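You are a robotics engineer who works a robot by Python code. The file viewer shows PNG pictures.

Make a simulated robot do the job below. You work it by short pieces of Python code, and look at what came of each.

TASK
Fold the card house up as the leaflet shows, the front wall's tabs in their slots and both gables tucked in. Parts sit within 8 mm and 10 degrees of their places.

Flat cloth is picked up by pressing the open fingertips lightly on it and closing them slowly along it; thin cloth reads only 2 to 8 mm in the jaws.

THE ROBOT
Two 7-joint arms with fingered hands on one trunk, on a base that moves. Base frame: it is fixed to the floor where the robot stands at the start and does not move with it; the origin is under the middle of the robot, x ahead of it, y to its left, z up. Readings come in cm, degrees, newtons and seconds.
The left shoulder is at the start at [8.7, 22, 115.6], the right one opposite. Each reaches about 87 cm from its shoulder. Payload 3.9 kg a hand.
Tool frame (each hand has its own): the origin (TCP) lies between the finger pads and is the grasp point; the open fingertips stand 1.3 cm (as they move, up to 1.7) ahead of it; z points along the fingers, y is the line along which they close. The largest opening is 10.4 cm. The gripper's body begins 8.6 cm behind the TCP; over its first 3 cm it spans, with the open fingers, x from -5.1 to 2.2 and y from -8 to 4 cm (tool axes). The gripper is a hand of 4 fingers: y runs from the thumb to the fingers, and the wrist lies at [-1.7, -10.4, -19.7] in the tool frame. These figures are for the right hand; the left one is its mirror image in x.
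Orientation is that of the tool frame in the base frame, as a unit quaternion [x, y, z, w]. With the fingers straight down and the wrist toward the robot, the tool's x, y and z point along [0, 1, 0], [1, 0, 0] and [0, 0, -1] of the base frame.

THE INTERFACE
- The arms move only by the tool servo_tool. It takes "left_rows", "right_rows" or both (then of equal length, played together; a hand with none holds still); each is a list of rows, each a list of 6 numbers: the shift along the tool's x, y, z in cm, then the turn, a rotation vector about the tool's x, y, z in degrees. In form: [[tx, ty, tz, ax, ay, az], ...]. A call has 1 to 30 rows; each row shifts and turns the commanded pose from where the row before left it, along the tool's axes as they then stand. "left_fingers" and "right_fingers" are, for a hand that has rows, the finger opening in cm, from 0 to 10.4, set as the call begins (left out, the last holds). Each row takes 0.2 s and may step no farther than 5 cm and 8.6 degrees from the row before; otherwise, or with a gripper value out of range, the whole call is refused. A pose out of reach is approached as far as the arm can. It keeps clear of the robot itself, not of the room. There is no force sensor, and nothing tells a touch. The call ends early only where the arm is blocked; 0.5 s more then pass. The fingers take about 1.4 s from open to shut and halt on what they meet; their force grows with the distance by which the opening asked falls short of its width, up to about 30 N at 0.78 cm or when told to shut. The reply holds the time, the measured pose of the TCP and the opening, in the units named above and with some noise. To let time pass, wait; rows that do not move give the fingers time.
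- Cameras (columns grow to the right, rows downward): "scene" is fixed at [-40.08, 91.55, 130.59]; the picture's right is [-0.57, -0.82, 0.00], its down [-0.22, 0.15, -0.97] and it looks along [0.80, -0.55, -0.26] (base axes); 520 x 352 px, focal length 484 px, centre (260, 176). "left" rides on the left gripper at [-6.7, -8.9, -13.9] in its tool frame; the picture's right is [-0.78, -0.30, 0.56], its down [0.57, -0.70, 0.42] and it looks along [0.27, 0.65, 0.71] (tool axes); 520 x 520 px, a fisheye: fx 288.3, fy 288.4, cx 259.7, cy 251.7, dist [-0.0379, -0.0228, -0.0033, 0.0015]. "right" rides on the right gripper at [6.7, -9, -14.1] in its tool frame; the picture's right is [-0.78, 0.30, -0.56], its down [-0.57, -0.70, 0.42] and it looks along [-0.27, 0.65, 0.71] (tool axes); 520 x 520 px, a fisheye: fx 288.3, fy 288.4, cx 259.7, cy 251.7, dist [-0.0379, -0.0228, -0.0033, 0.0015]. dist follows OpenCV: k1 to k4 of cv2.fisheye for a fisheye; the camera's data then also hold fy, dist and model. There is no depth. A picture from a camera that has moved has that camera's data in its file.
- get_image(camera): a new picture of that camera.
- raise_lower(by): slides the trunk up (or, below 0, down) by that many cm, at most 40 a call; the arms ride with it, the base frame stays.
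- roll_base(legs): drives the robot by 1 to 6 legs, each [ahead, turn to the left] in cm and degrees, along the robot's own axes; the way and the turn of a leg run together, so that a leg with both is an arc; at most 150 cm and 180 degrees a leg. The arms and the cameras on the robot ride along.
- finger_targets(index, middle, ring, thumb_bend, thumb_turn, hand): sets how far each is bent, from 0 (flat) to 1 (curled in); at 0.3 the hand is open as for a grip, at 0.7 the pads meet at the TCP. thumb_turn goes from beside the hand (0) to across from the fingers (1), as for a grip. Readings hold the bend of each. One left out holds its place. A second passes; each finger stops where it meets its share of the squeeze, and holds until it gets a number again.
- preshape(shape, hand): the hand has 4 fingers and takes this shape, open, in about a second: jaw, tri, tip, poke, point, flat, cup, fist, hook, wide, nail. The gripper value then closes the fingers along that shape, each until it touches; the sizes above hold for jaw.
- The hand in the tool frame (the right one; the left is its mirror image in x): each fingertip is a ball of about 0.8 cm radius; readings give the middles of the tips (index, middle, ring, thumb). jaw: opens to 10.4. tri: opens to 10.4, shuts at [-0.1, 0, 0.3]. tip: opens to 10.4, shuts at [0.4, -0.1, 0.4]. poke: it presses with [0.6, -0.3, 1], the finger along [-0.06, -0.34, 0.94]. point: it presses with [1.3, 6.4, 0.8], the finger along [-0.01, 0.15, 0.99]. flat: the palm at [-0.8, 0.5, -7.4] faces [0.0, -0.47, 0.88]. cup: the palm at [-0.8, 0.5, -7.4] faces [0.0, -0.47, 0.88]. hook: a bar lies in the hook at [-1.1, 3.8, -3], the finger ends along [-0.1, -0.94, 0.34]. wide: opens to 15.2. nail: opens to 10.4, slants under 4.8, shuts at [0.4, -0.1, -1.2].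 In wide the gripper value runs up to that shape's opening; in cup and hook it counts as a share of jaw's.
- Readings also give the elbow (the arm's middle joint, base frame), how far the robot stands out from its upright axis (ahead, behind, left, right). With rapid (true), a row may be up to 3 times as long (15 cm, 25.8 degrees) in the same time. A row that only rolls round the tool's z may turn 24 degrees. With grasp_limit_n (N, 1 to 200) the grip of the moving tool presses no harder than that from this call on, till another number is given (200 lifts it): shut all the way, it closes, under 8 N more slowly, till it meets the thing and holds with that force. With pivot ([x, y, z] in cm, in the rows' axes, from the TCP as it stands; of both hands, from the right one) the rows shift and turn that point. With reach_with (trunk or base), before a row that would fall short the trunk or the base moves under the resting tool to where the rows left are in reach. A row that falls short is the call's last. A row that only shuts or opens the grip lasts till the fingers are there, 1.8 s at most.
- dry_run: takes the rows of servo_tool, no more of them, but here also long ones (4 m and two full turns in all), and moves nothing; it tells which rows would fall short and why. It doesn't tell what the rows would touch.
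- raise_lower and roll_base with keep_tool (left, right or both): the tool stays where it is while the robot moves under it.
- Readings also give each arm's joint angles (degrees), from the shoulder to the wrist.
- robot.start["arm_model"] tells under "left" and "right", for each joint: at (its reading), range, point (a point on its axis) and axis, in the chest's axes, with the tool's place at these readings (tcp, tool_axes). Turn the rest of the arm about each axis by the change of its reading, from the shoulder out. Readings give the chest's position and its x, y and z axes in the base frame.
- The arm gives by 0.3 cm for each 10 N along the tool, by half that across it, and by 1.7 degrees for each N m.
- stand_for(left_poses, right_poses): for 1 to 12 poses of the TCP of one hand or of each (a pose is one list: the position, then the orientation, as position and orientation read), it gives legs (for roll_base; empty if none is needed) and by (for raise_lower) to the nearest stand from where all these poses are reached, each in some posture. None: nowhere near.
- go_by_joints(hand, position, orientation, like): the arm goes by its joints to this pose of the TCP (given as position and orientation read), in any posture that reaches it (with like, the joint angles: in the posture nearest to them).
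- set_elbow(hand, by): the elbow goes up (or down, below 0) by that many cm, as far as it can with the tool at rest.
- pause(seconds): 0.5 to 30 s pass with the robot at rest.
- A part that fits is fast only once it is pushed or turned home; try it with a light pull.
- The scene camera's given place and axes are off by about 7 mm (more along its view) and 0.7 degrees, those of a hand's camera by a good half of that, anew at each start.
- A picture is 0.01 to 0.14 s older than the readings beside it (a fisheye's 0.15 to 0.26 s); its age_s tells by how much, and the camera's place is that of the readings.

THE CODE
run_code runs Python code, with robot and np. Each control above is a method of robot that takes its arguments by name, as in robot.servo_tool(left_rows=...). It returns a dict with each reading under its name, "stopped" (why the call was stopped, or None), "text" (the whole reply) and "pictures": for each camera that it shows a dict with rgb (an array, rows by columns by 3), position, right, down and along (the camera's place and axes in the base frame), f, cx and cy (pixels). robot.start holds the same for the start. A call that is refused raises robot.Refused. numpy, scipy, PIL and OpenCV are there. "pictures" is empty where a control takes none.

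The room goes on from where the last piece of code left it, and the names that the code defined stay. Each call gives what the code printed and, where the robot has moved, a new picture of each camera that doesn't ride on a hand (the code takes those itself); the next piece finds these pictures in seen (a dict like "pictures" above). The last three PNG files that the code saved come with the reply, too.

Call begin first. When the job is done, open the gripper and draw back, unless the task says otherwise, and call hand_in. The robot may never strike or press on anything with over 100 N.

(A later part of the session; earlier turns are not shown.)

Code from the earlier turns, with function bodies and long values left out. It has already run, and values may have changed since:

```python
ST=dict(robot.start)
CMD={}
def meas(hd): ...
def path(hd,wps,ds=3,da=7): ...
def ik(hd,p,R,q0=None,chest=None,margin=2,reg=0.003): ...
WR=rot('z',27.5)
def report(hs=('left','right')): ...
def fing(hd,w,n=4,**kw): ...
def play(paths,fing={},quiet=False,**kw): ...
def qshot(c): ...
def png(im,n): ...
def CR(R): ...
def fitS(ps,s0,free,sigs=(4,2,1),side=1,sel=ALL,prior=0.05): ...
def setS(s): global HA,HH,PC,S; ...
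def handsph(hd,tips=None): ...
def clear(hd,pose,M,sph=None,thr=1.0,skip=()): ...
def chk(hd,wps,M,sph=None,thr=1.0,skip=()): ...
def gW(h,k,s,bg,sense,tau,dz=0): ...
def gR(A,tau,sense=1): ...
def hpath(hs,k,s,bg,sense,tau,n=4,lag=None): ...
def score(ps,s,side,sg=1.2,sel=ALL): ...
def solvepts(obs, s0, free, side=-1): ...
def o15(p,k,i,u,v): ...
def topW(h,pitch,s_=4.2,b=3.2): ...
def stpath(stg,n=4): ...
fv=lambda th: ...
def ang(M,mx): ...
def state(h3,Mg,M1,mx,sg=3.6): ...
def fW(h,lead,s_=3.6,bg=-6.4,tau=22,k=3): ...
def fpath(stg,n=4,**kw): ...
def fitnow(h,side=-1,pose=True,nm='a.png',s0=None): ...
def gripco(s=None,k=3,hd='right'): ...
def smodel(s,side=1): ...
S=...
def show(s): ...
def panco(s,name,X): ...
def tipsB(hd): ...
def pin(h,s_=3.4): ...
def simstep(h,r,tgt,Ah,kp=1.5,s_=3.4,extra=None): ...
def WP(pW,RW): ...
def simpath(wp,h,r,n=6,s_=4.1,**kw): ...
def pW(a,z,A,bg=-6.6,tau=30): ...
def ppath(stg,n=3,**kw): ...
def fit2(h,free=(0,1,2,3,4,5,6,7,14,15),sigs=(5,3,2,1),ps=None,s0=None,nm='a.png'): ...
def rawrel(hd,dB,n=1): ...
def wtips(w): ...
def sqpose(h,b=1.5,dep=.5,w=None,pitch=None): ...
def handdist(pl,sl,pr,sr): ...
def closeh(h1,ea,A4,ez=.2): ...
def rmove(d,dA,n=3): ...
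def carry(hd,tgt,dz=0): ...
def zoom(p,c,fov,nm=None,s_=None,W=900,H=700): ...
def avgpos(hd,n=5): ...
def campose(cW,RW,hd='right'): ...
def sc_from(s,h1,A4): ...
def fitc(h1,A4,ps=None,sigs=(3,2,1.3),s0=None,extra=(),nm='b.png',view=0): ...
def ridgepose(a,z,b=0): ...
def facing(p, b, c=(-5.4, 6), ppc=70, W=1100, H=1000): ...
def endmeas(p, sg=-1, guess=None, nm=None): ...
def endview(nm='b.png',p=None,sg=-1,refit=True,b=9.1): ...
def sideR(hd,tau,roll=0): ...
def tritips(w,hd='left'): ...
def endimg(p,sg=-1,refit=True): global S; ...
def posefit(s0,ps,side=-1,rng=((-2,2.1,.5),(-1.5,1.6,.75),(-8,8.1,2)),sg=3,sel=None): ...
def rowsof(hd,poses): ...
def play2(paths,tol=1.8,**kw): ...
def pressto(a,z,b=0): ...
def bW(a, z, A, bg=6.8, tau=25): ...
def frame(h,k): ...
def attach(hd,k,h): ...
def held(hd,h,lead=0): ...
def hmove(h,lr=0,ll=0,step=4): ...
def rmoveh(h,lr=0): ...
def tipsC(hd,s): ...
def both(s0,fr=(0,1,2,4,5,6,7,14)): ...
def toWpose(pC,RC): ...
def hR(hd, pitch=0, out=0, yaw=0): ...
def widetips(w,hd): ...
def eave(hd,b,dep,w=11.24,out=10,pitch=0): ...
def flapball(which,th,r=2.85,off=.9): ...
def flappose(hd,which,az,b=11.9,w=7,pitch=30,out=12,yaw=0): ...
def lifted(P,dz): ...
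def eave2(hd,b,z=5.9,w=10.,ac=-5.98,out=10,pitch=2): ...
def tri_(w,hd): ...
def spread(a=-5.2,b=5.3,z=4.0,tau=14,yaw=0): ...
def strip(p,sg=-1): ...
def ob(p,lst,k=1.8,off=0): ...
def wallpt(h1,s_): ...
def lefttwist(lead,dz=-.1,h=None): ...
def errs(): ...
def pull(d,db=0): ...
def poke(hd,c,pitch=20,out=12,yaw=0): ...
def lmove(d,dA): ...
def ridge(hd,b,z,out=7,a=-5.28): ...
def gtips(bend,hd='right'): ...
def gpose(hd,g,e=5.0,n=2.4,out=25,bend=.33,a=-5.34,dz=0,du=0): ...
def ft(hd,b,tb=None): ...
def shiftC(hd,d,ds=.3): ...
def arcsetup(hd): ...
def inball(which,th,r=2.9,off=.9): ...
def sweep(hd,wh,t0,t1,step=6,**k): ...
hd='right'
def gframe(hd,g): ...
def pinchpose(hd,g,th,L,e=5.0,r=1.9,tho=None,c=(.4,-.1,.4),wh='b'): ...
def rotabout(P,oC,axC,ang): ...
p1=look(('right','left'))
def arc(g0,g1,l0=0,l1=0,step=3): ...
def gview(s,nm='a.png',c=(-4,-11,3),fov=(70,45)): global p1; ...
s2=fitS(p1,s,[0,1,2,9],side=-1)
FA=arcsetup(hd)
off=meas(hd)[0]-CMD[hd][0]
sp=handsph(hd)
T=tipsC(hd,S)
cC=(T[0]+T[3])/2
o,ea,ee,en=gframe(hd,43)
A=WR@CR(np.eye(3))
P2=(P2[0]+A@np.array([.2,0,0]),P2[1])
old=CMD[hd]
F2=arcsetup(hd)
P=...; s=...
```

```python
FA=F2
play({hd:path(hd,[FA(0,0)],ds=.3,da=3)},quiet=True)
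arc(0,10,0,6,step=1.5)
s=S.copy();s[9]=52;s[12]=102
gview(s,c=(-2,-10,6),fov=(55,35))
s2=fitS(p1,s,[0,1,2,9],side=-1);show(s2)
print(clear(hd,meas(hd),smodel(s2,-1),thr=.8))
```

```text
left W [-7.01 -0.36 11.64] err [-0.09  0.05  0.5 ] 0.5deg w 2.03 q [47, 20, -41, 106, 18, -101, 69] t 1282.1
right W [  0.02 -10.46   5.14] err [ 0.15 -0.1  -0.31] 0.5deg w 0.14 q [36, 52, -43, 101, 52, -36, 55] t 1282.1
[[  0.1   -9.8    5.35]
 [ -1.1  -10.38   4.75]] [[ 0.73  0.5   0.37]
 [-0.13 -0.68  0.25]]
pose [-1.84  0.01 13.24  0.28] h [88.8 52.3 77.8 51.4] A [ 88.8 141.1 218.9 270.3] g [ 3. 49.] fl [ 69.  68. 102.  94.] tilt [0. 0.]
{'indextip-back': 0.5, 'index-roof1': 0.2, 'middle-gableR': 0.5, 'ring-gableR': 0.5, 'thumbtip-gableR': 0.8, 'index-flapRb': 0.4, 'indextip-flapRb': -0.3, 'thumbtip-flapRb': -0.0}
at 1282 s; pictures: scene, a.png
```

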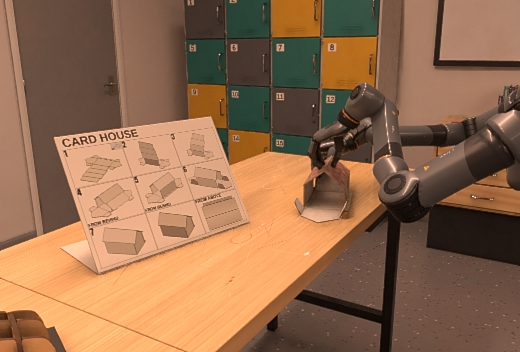

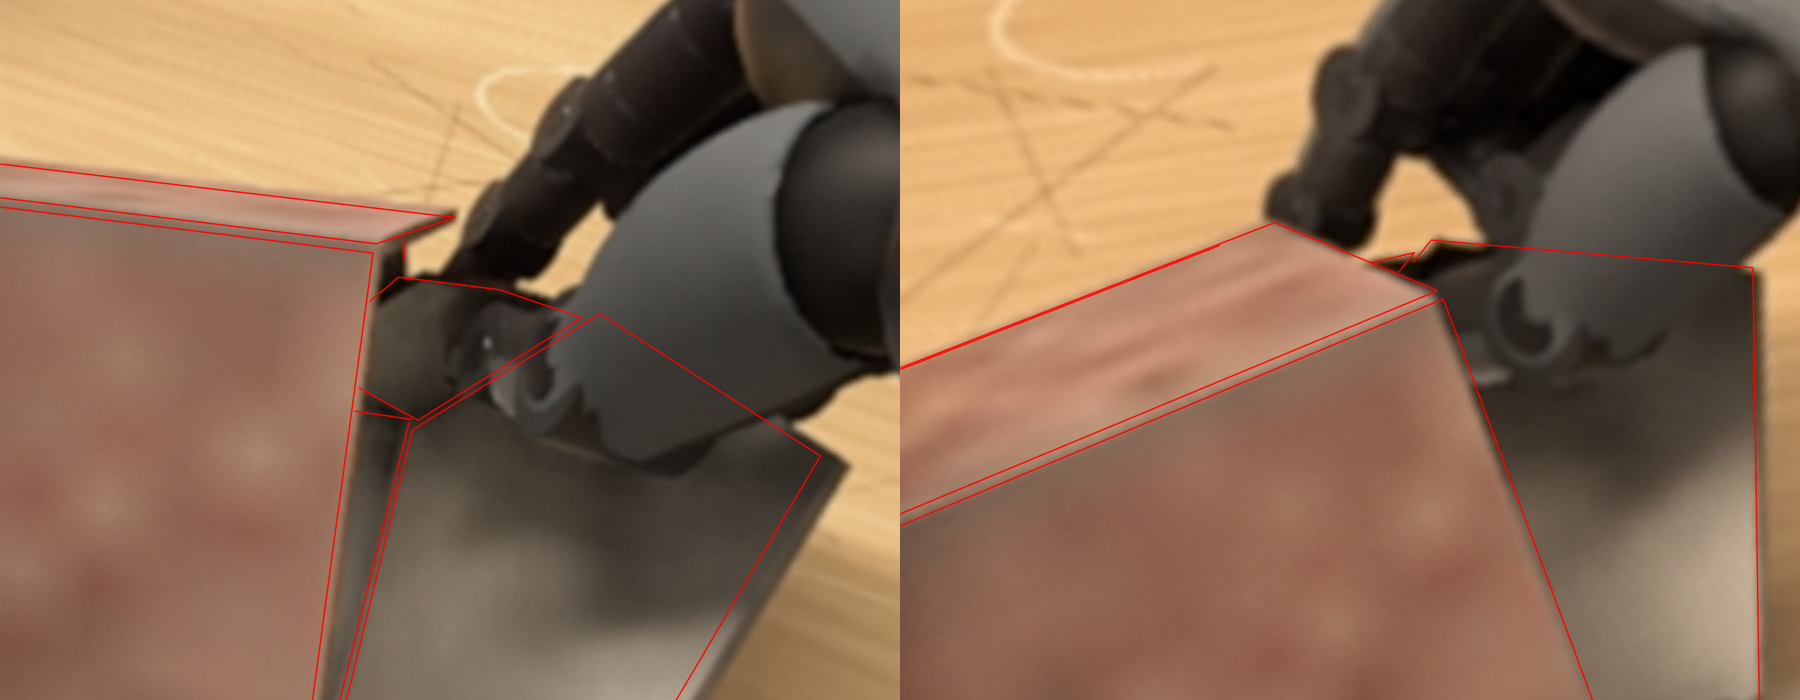

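```python
setS(s2.copy())
arc(10,-10,6,3,step=2.5)
fing(hd,1.2,5);fing(hd,2.5,4)
s=S.copy();s[9]=25;s[12]=88
gview(s,c=(-4,-11,4),fov=(70,45))
s2=fitS(p1,s,[0,1,2,9],side=-1);show(s2)
```

```text
pose [-1.84  0.01 13.24  0.28] h [88.8 52.3 77.8 51.4] A [ 88.8 141.1 218.9 270.3] g [ 3. 49.] fl [ 69.  68. 102.  94.] tilt [0. 0.]
left W [-7.01 -0.38 11.64] err [-0.09  0.03  0.5 ] 0.5deg w 2.07 q [47, 20, -41, 106, 18, -101, 69] t 1288.3
right W [  0.47 -12.06   4.7 ] err [ 0.21 -0.06  0.01] 0.3deg w 2.48 q [37, 53, -43, 101, 52, -36, 53] t 1288.3
[[  1.5  -11.64   5.13]
 [ -2.5  -11.87   4.13]] [[ 0.83  1.94  0.44]
 [-0.03 -2.09  0.22]]
pose [-1.83 -0.12 13.24  0.28] h [88.8 52.3 77.8 51.4] A [ 88.8 141.1 218.9 270.3] g [ 3. 30.] fl [69. 68. 88. 94.] tilt [0. 0.]
at 1288 s; pictures: scene, a.png
```

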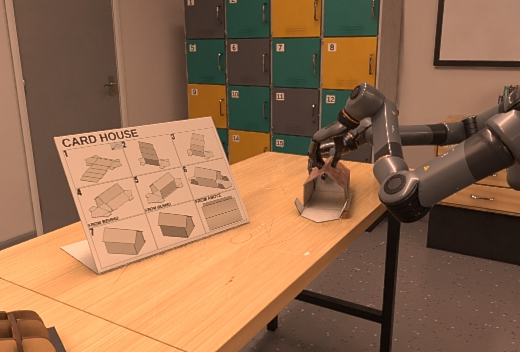

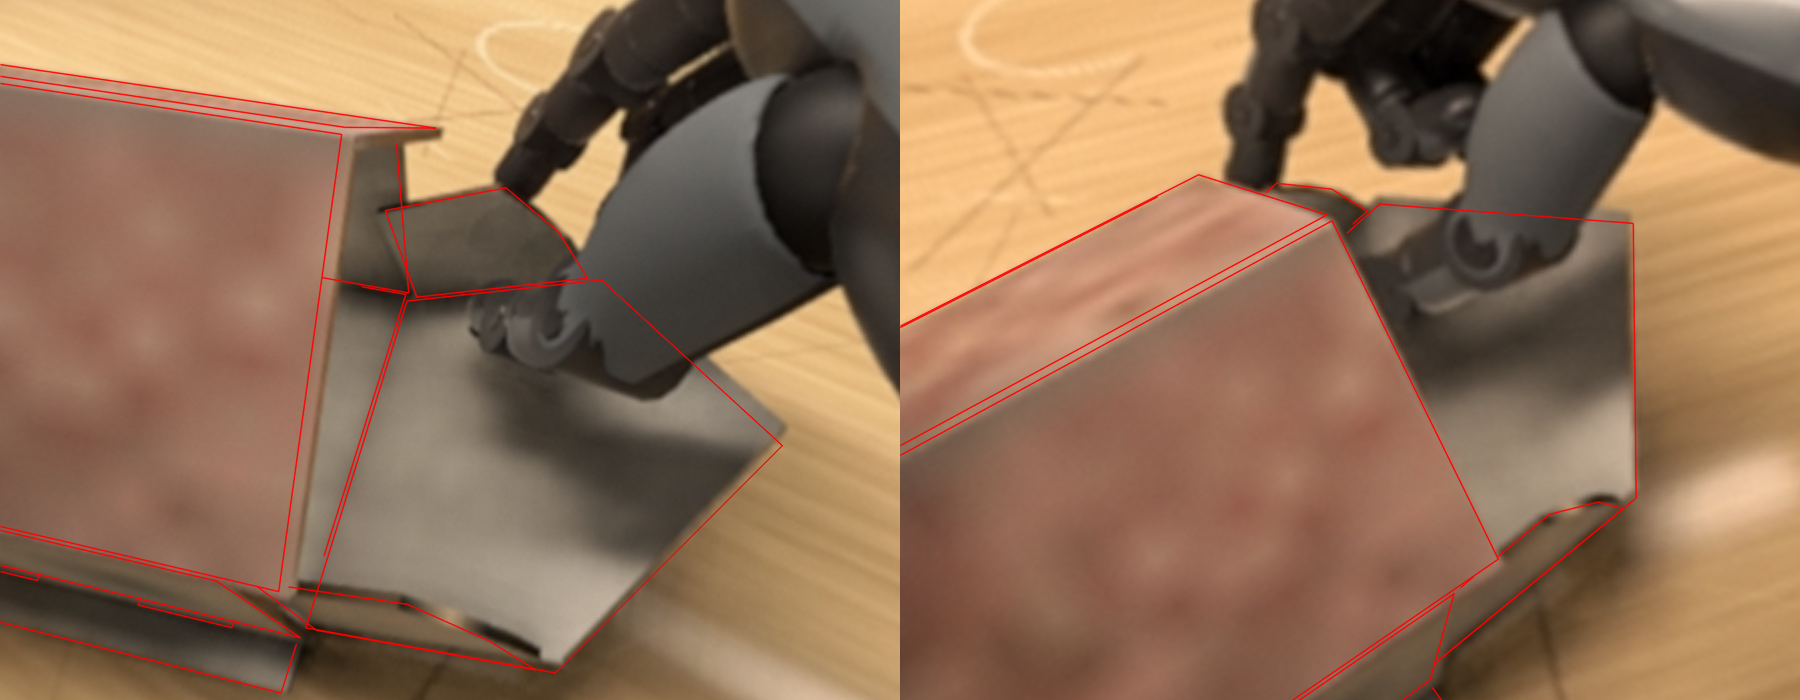

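```python
setS(s2.copy())
P=CMD[hd];Pout=(P[0]-P[1][:,2]*8+[0,0,1],P[1])
M=smodel(S,-1);chk(hd,[Pout],M)
play({hd:path(hd,[Pout],ds=1.2)},quiet=True)
fing(hd,.6,5);TPp=np.array(ST[hd+'_fingertips']);print(TPp.round(2))
def pushpose(hd,g,e,tau,gap=0,a=-4.7,tips=None,roll=0):
    T=np.array(ST[hd+'_fingertips']) if tips is None else tips
    o,ea,ee,en=gframe(hd,g);R=sideR(hd,tau,roll)
    return toWpose(o+a*ea+e*ee-(.11+.78+gap)*en-R@T[0],R)
sp=handsph(hd,TPp);q=ST[hd+'_joint angles']
for g,e,tau in ((30,9.2,20),(30,9.2,25),(30,8.6,20),(45,8.8,22),(60,8.5,22),(90,8,22),(100,8,22)):
    s=S.copy();s[9]=g;P=pushpose(hd,g,e,tau,tips=TPp);qq,er=ik(hd,*P,q)
    print(g,e,tau,clear(hd,P,smodel(s,-1),sp,thr=1.5),qq.round(),round(er,2),handdist(CMD['left'],handsph('left'),P,sp))
```

```text
pose [-1.83 -0.12 13.24  0.28] h [88.8 52.3 77.8 51.4] A [ 88.8 141.1 218.9 270.3] g [ 3. 30.] fl [69. 68. 88. 94.] tilt [0. 0.]
clear {'indextip-flapRb': 0.2} ikerr 0.0 [ 39.  64. -37. 107.  66. -41.  49.]
[[ 0.77  1.08  0.43]
 [-1.12 -0.22 -4.65]
 [-3.06 -0.69 -5.41]
 [ 0.05 -1.2   0.24]]
30 9.2 20 {'index-gableR': 0.2, 'indextip-gableR': -0.1, 'thumbtip-gableR': 0.6, 'ring-table': 0.6} [ 27.  39. -11.  76. 109. -62.   6.] 0.0 (np.float64(17.0), 'indextip', 'indextip')
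30 9.2 25 {'index-gableR': 0.1, 'indextip-gableR': -0.1, 'thumbtip-gableR': 0.6, 'ring-table': 1.1} [ 27.  42. -14.  80. 107. -60.   8.] 0.0 (np.float64(17.0), 'indextip', 'indextip')
30 8.6 20 {'index-gableR': -0.1, 'indextip-gableR': -0.1, 'thumbtip-gableR': 0.6, 'palm-table': 1.3, 'ring-table': 0.3, 'ringtip-table': 1.4} [ 26.  39. -11.  77. 109. -62.   6.] 0.0 (np.float64(16.6), 'indextip', 'indextip')
45 8.8 22 {'index-gableR': 0.3, 'indextip-gableR': -0.1, 'thumbtip-gableR': 0.6} [ 26.  42. -13.  83. 108. -59.  11.] 0.0 (np.float64(14.9), 'indextip', 'indextip')
60 8.5 22 {'index-gableR': 0.6, 'indextip-gableR': -0.1, 'thumbtip-gableR': 0.6} [ 26.  43. -15.  87. 107. -56.  15.] 0.0 (np.float64(12.8), 'indextip', 'indextip')
90 8 22 {'index-roof1': 0.7, 'thumb-roof2': 0.9, 'thumbtip-roof2': 1.3, 'index-gableR': 1.2, 'indextip-gableR': -0.1, 'thumbtip-gableR': 0.3} [ 26.  44. -19.  94. 104. -50.  21.] 0.0 (np.float64(8.5), 'indextip', 'indextip')
100 8 22 {'index-roof1': -0.2, 'thumb-roof2': -0.4, 'thumbtip-roof2': 1.3, 'index-gableR': 1.3, 'indextip-gableR': -0.1, 'thumbtip-gableR': 0.2} [ 26.  44. -21.  96. 103. -48.  23.] 0.0 (np.float64(7.2), 'indextip', 'indextip')
at 1292 s; pictures: scene
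```

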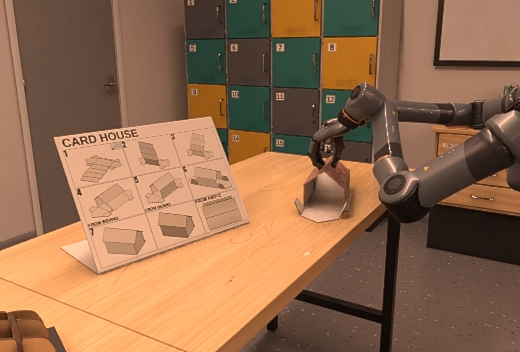

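```python
A=WR@CR(np.eye(3))
def pp(g,gap=0): return pushpose(hd,g,np.interp(g,[30,60,90],[9.5,8.3,7.3]),np.interp(g,[30,60,90],[24,20,15]),gap,tips=TPp)
P0=pp(30,.4);P1=(P0[0]+A@np.array([0,-4,.5]),P0[1]);P2=lifted(P1,7)
chk(hd,[P2,P1,P0],M,sp)
play({hd:path(hd,[P2,P1],ds=2)},quiet=True)
play({hd:path(hd,[P0],ds=1)},quiet=True)
gview(S,c=(-5,-13,5),fov=(70,45))
```

```text
clear {'indextip-gableR': 0.4, 'ring-table': 0.8, 'index-gableR': 0.6} ikerr 0.0 [ 29.  45. -18.  77. 113. -58.   5.]
left W [-7.01 -0.39 11.63] err [-0.09  0.02  0.49] 0.5deg w 2.07 q [47, 20, -41, 106, 18, -101, 69] t 1296.5
right W [ -3.08 -19.14   3.21] err [ 0.22 -0.05 -0.06] 0.3deg w 0.51 q [31, 49, -23, 76, 119, -55, 3] t 1296.5
[[ -4.49 -17.53   3.74]
 [ -6.77 -17.99   3.16]] [[ 0.77  1.08  0.43]
 [ 0.05 -1.2   0.24]]
at 1297 s; pictures: scene, a.png
```

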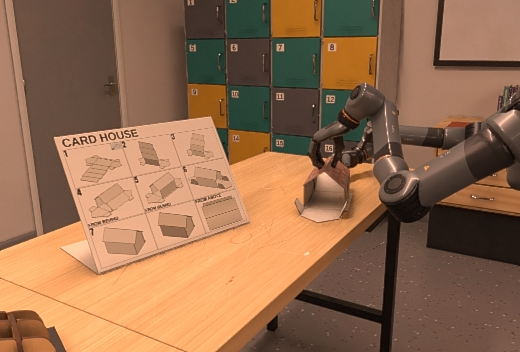

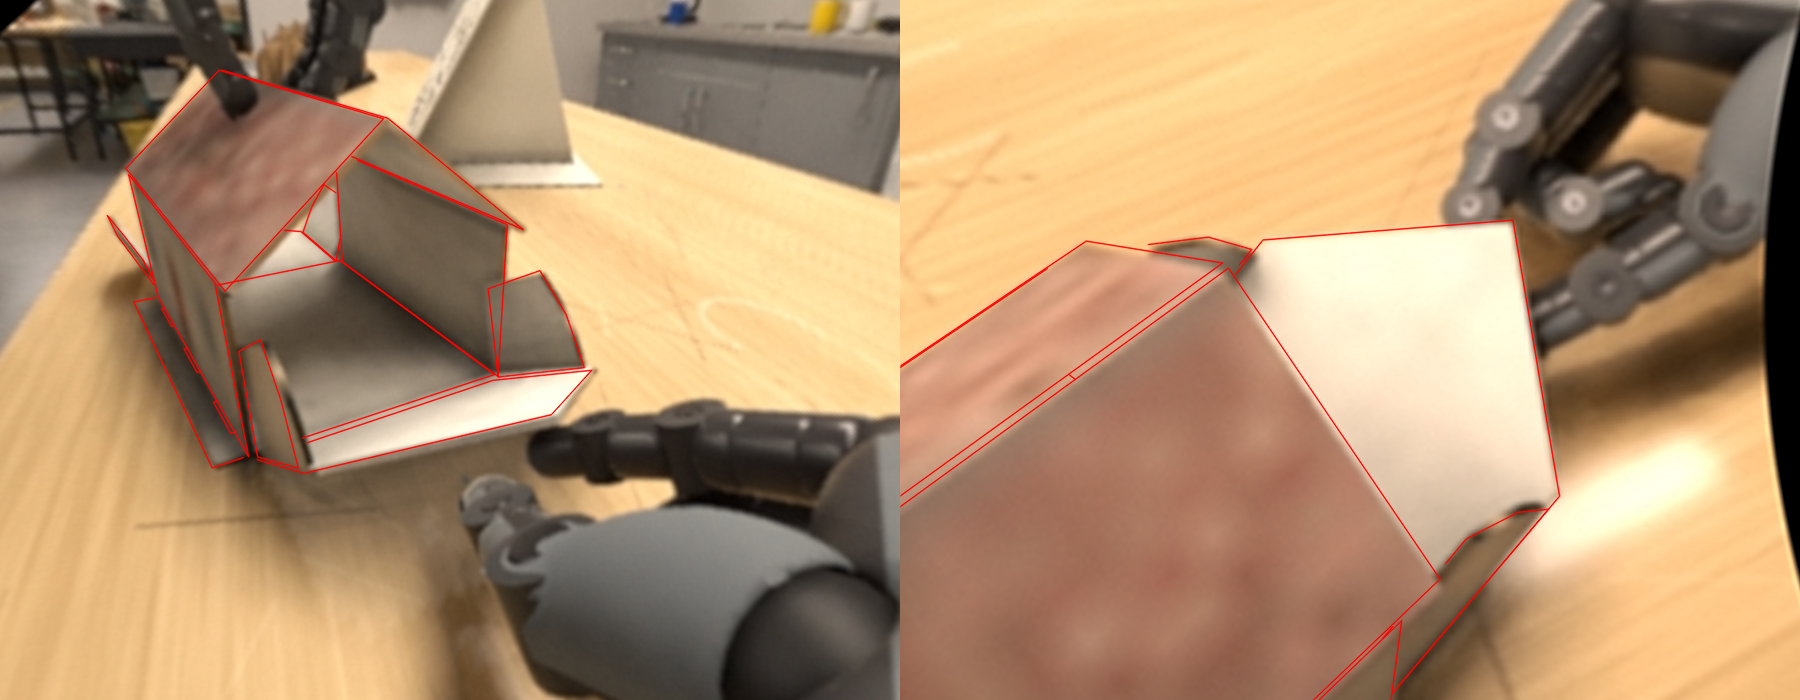

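```python
def push(g0,g1,step=3):
    n=int(np.ceil(abs(g1-g0)/step));play({hd:path(hd,[pp(g) for g in np.linspace(g0,g1,n+1)[1:]],ds=1)},quiet=True)
push(28,60);report()
push(60,78,2.5)
s=S.copy();s[9]=78
gview(s,c=(-5,-9,7),fov=(60,35))
```

```text
left W [-6.98 -0.39 11.63] err [-0.06  0.01  0.49] 0.4deg w 2.07 q [47, 20, -41, 106, 18, -101, 69] t 1299.2
right W [ -4.03 -15.65   6.24] err [ 0.18 -0.44 -0.1 ] 0.5deg w 0.52 q [29, 49, -23, 84, 119, -50, 10] t 1299.2
left W [-7.01 -0.39 11.64] err [-0.09  0.02  0.5 ] 0.5deg w 1.98 q [47, 20, -41, 106, 17, -101, 69] t 1301.9
right W [ -4.67 -13.16   6.69] err [ 0.11 -0.37 -0.22] 0.5deg w 0.64 q [28, 48, -23, 87, 119, -48, 12] t 1301.9
[[ -4.67 -11.44   7.31]
 [ -6.96 -11.79   6.67]] [[ 0.77  1.08  0.4 ]
 [ 0.05 -1.2   0.24]]
at 1302 s; pictures: scene, a.png
```

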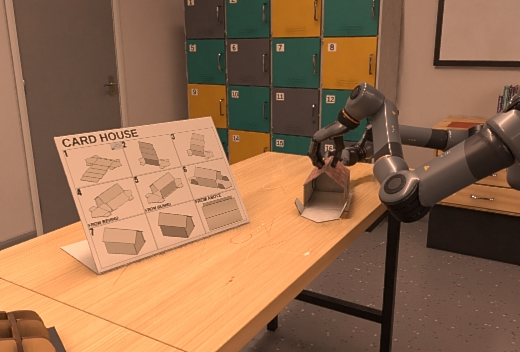

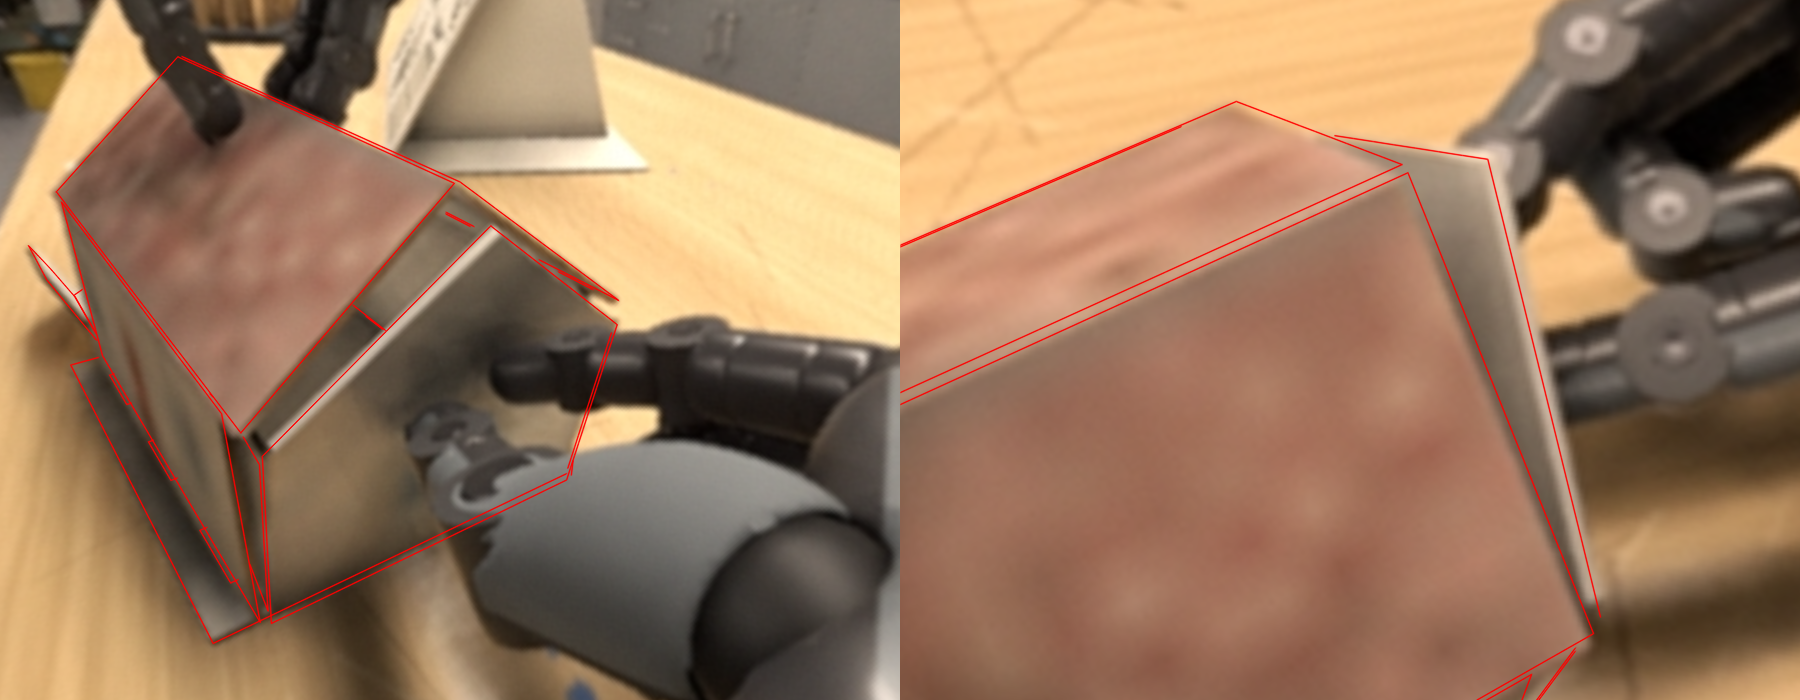

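```python
push(78,84,1.5);report()
push(84,89,1.25)
s=S.copy();s[9]=88
gview(s,c=(-5,-9,7),fov=(55,35))
s2=fitS(p1,s,[0,1,2,9],side=-1);show(s2)
```

```text
left W [-7.   -0.38 11.64] err [-0.08  0.02  0.5 ] 0.5deg w 2.13 q [47, 20, -41, 106, 17, -101, 69] t 1303.2
right W [ -4.77 -12.3    6.81] err [ 0.2 -0.3 -0.1] 0.4deg w 0.6 q [28, 48, -24, 88, 120, -47, 12] t 1303.2
left W [-7.02 -0.37 11.63] err [-0.11  0.03  0.49] 0.5deg w 2.2 q [47, 20, -41, 106, 17, -101, 69] t 1305.1
right W [ -4.81 -11.81   6.78] err [ 0.31 -0.46 -0.08] 1.0deg w 0.38 q [28, 47, -24, 88, 120, -46, 12] t 1305.1
[[ -4.78 -10.06   7.46]
 [ -6.78 -10.44   6.76]] [[ 0.82  0.8   0.45]
 [ 0.05 -1.2   0.24]]
pose [-1.85  0.11 13.84  0.28] h [88.8 52.3 77.8 51.4] A [ 88.8 141.1 218.9 270.3] g [ 3. 84.] fl [69. 68. 88. 94.] tilt [0. 0.]
at 1305 s; pictures: scene, a.png
```

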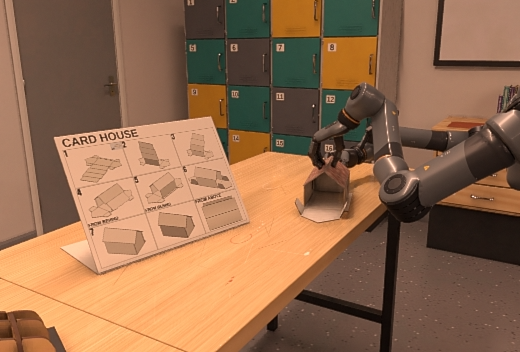

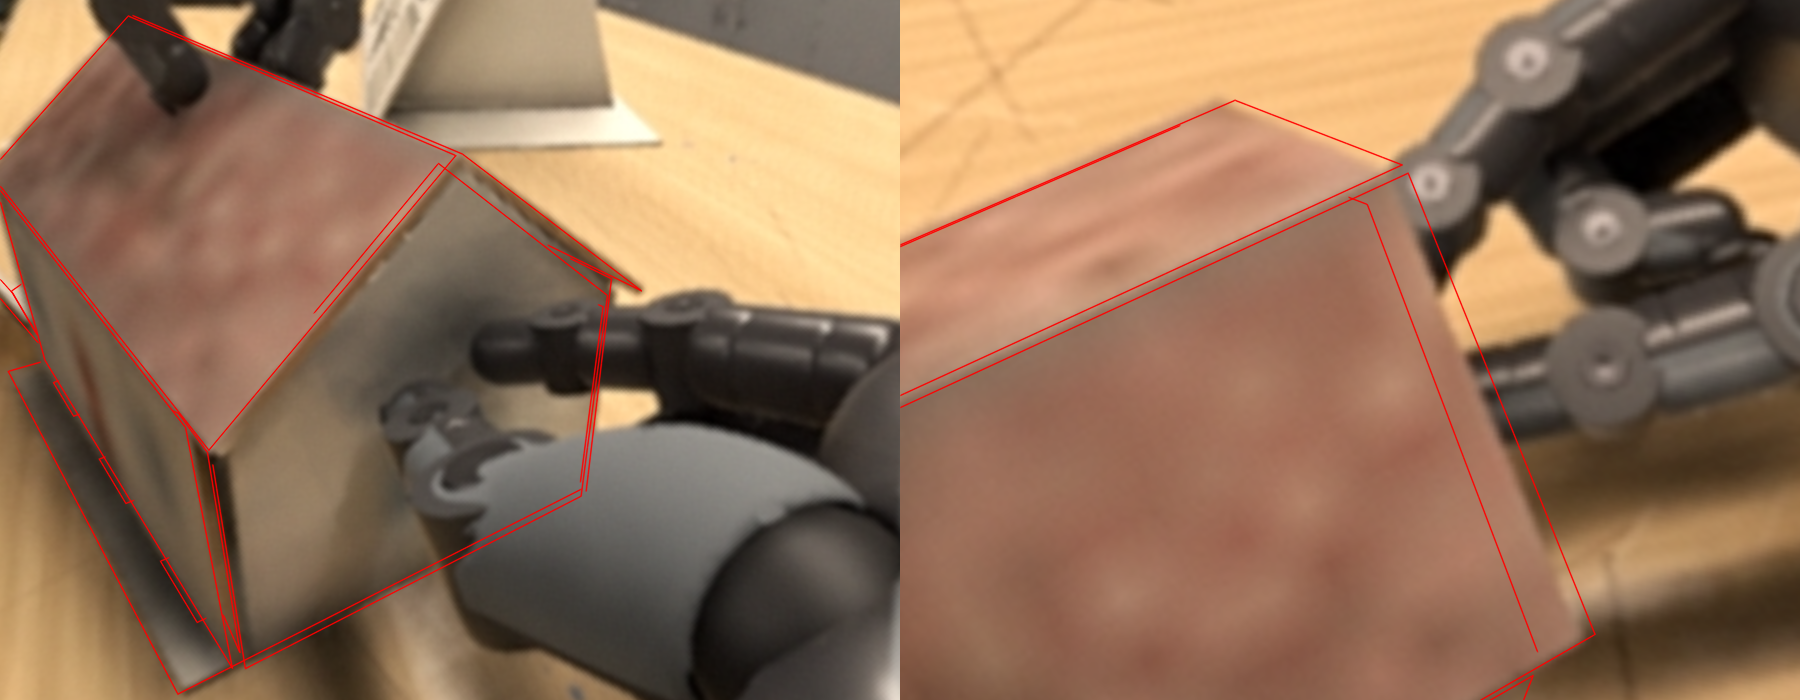

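```python
setS(s2.copy())
def stack(cam,n=4):
    L=[qshot(cam) for _ in range(n)];p=dict(L[-1]);p['rgb']=np.mean([np.asarray(l['rgb'],float) for l in L],0).astype('uint8');return p
pr=stack('right')
png(zoom(pr,[-5.4,-9.7,8.5],32,W=1500,H=1100),'a.png')
```

```text
pose [-1.85  0.11 13.84  0.28] h [88.8 52.3 77.8 51.4] A [ 88.8 141.1 218.9 270.3] g [ 3. 84.] fl [69. 68. 88. 94.] tilt [0. 0.]
at 1305 s; pictures: a.png
```

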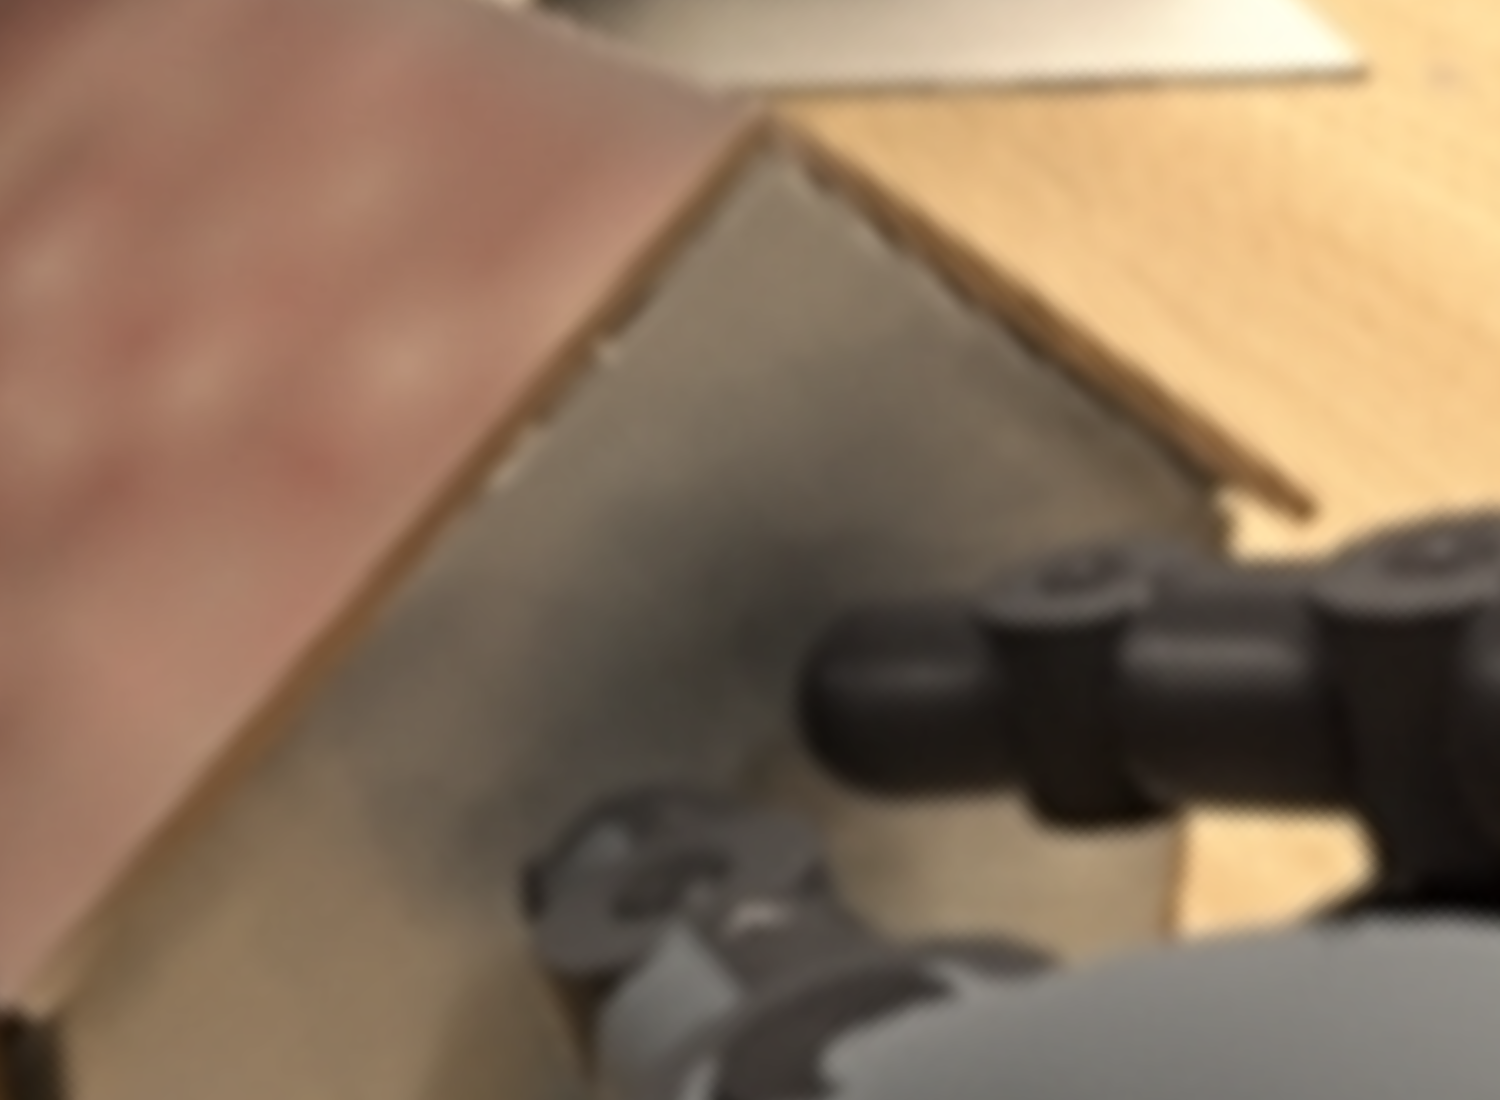

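```python
HLp=CMD['left']
play({'left':path('left',[lifted(HLp,.25)],ds=.1)},quiet=True)
gview(S,c=(-5,-9,7),fov=(55,35),nm='b.png')
s2=fitS(p1,S,[0,1,2,9],side=-1);show(s2)
pr=stack('right')
png(zoom(pr,[-5.4,-9.7,8.5],32,W=1500,H=1100),'a.png')
```

```text
left W [-7.05 -0.37 11.69] err [-0.13  0.03  0.3 ] 0.2deg w 2.14 q [47, 20, -41, 106, 18, -101, 69] t 1306.7
right W [ -4.81 -11.68   6.68] err [ 0.31 -0.32 -0.18] 0.5deg w 0.68 q [28, 47, -24, 88, 120, -46, 12] t 1306.7
[[ -4.66 -10.18   7.42]
 [ -6.89 -10.47   6.66]] [[ 0.86  1.03  0.36]
 [ 0.05 -1.2   0.24]]
pose [-1.88  0.27 13.67  0.28] h [88.8 52.3 77.8 51.4] A [ 88.8 141.1 218.9 270.3] g [ 3. 84.] fl [69. 68. 88. 94.] tilt [0. 0.]
at 1307 s; pictures: scene, b.png, a.png
```

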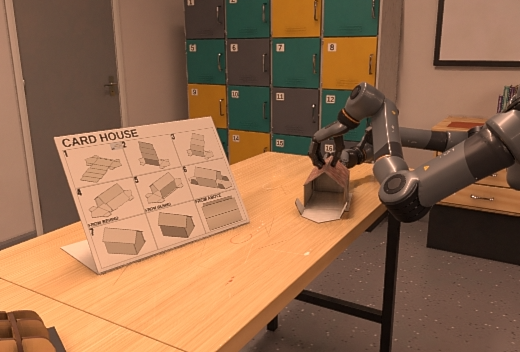

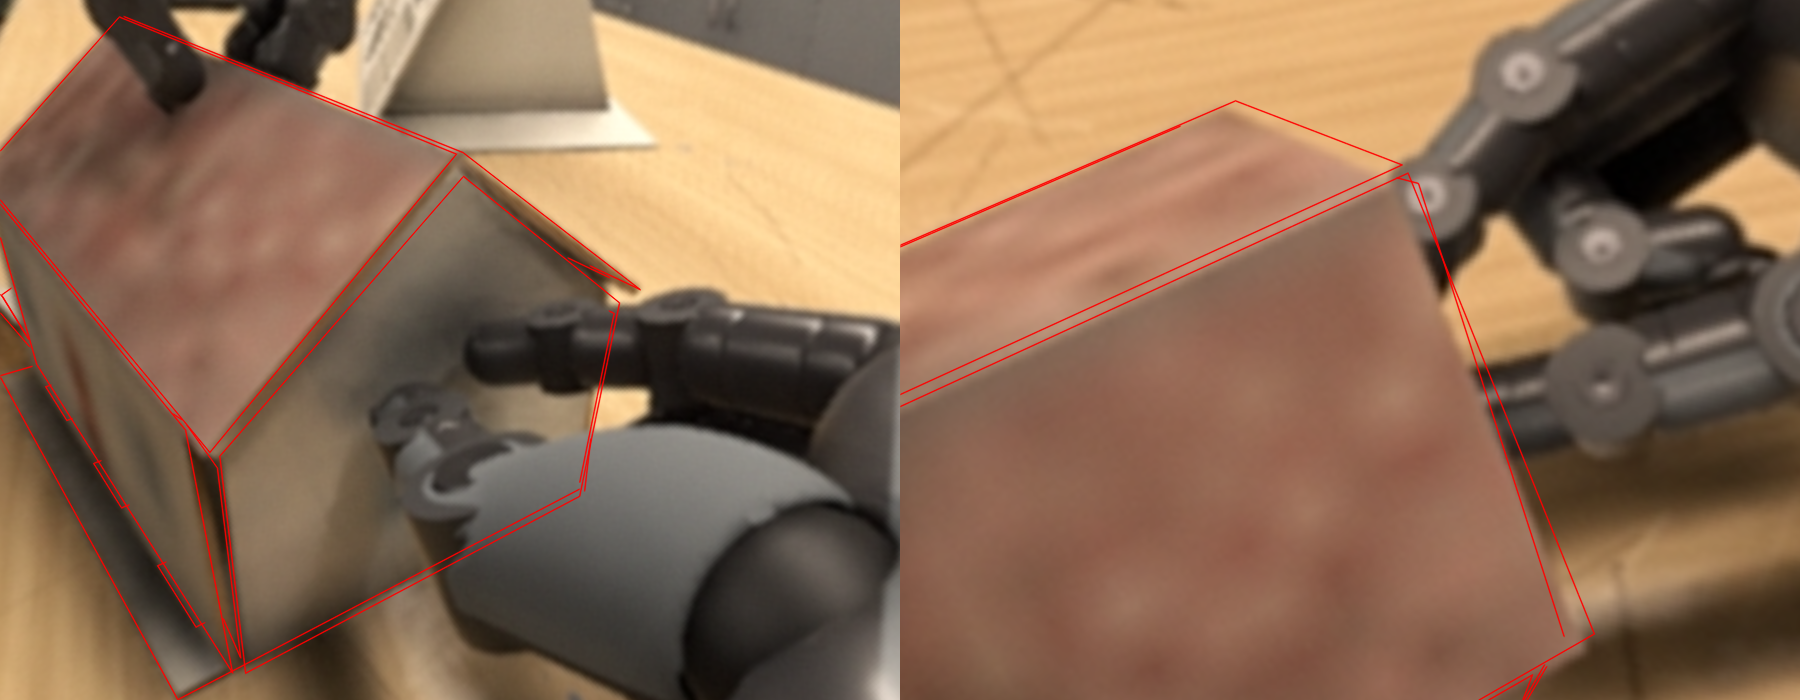

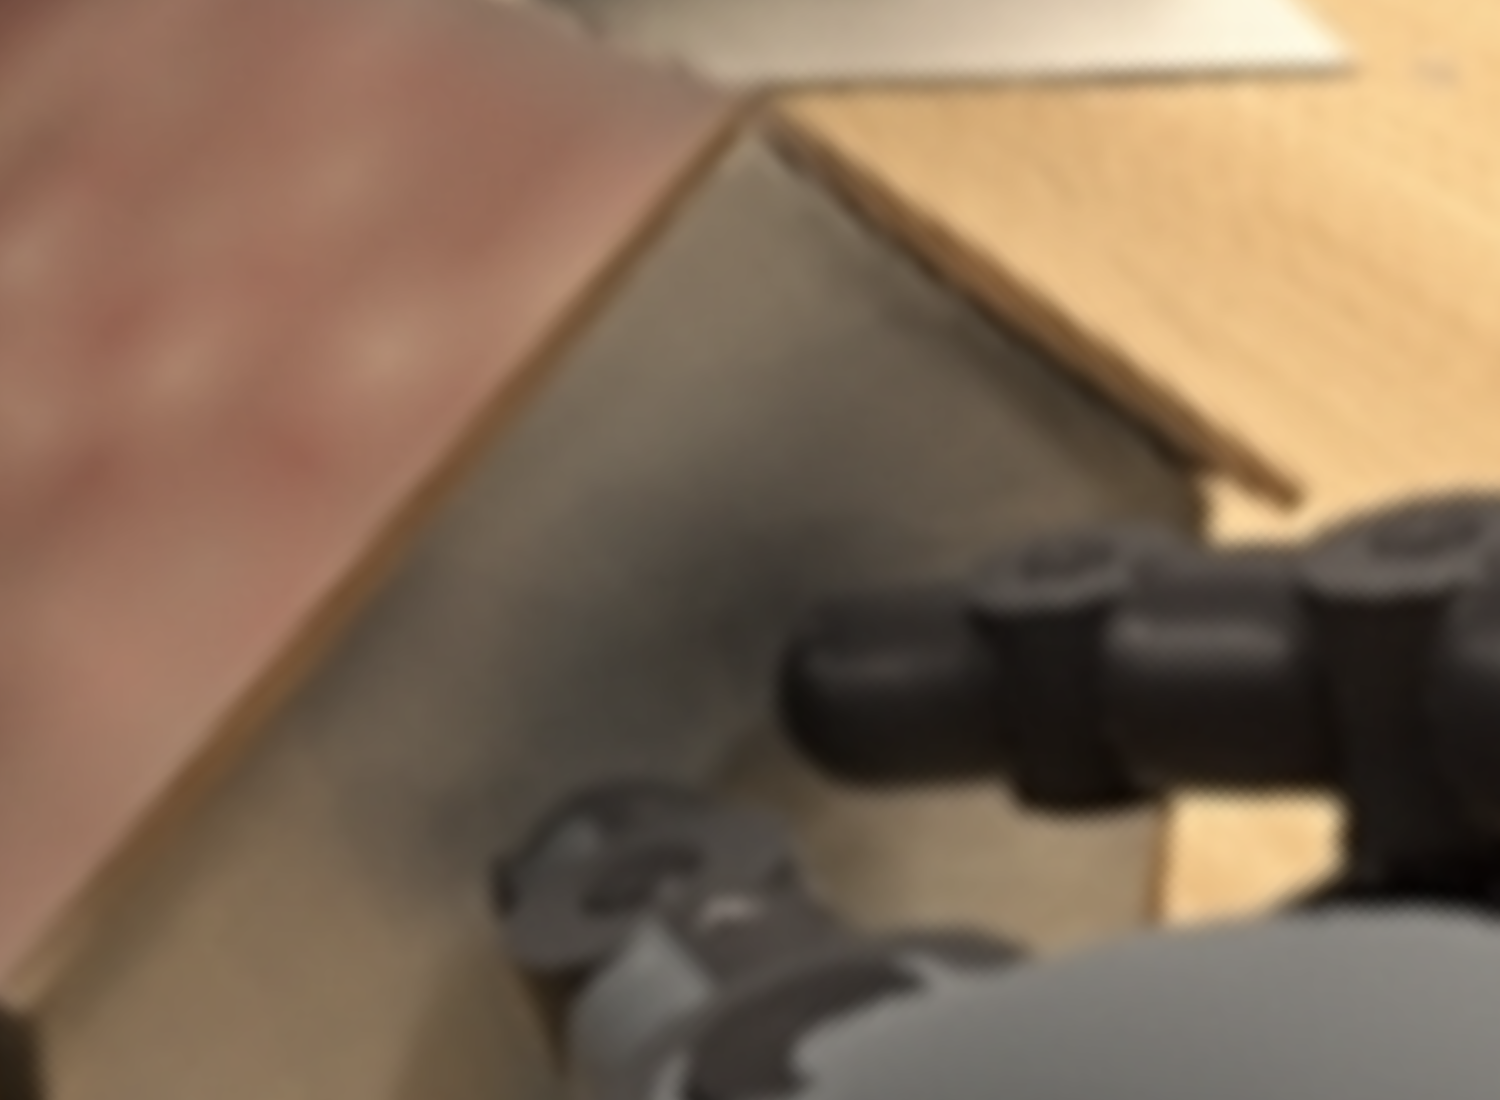

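```python
setS(s2.copy())
shiftC('right',[0,-.5,0],ds=.25)
play({'left':path('left',[lifted(HLp,.1)],ds=.1)},quiet=True)
shiftC('right',[0,-3.5,-.3],ds=.5)
s=S.copy();s[9]=75
gview(s,c=(-5,-9,7),fov=(55,35),nm='b.png')
s2=fitS(p1,s,[0,1,2,9],side=-1);show(s2)
```

```text
pose [-1.88  0.27 13.67  0.28] h [88.8 52.3 77.8 51.4] A [ 88.8 141.1 218.9 270.3] g [ 3. 84.] fl [69. 68. 88. 94.] tilt [0. 0.]
left W [-7.03 -0.38 11.69] err [-0.11  0.03  0.45] 0.3deg w 2.13 q [47, 20, -41, 106, 18, -101, 69] t 1311.2
right W [ -4.15 -15.28   6.41] err [ 0.03 -0.04 -0.15] 0.4deg w 0.39 q [28, 47, -21, 82, 122, -52, 8] t 1311.2
[[ -4.87 -13.85   7.02]
 [ -7.07 -14.32   6.39]] [[ 0.78  1.    0.55]
 [ 0.05 -1.2   0.24]]
pose [-1.98  0.35 13.8   0.28] h [88.8 52.3 77.8 51.4] A [ 88.8 141.1 218.9 270.3] g [ 3. 84.] fl [69. 68. 88. 94.] tilt [0. 0.]
at 1311 s; pictures: scene, b.png
```

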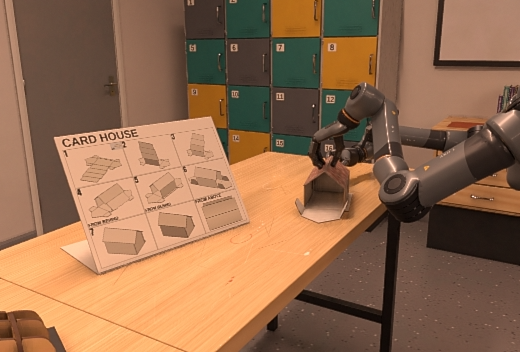

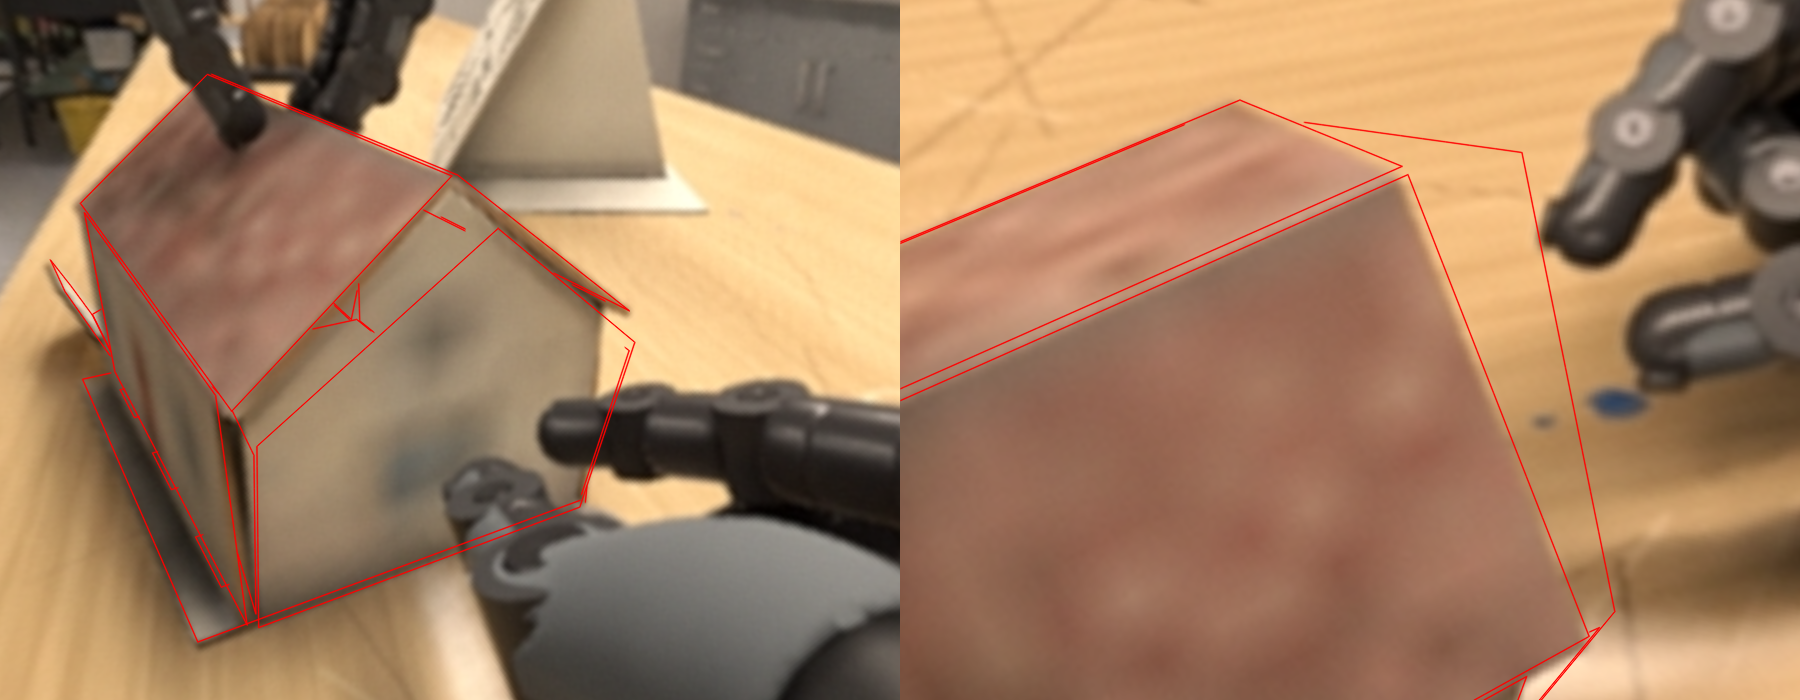

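```python
setS(s2.copy())
play({'left':path('left',[lifted(HLp,.8)],ds=.15)},quiet=True)
play({'left':path('left',[lifted(HLp,2.5)],ds=.6)},quiet=True)
gview(S,c=(-5,-9,7),fov=(55,35),nm='b.png')
s2=fitS(p1,S,[0,1,2,9],side=-1);show(s2)
pr=stack('right')
png(zoom(pr,[-5.4,-9.7,6],42,W=1500,H=1300),'a.png')
```

```text
pose [-1.98  0.35 13.8   0.28] h [88.8 52.3 77.8 51.4] A [ 88.8 141.1 218.9 270.3] g [ 3. 84.] fl [69. 68. 88. 94.] tilt [0. 0.]
left W [-7.14 -0.61 13.68] err [-0.22 -0.21  0.04] 0.2deg w 1.95 q [49, 20, -40, 106, 19, -104, 69] t 1314.3
right W [ -4.05 -15.4    6.24] err [ 0.13 -0.16 -0.32] 0.4deg w 0.39 q [28, 47, -21, 82, 122, -52, 8] t 1314.3
[[ -4.76 -14.08   6.85]
 [ -6.97 -14.54   6.22]] [[ 0.78  1.    0.55]
 [ 0.05 -1.2   0.24]]
pose [-1.89  0.3  14.89  0.28] h [88.8 52.3 77.8 51.4] A [ 88.8 141.1 218.9 270.3] g [ 3. 84.] fl [69. 68. 88. 94.] tilt [0. 0.]
at 1314 s; pictures: scene, b.png, a.png
```

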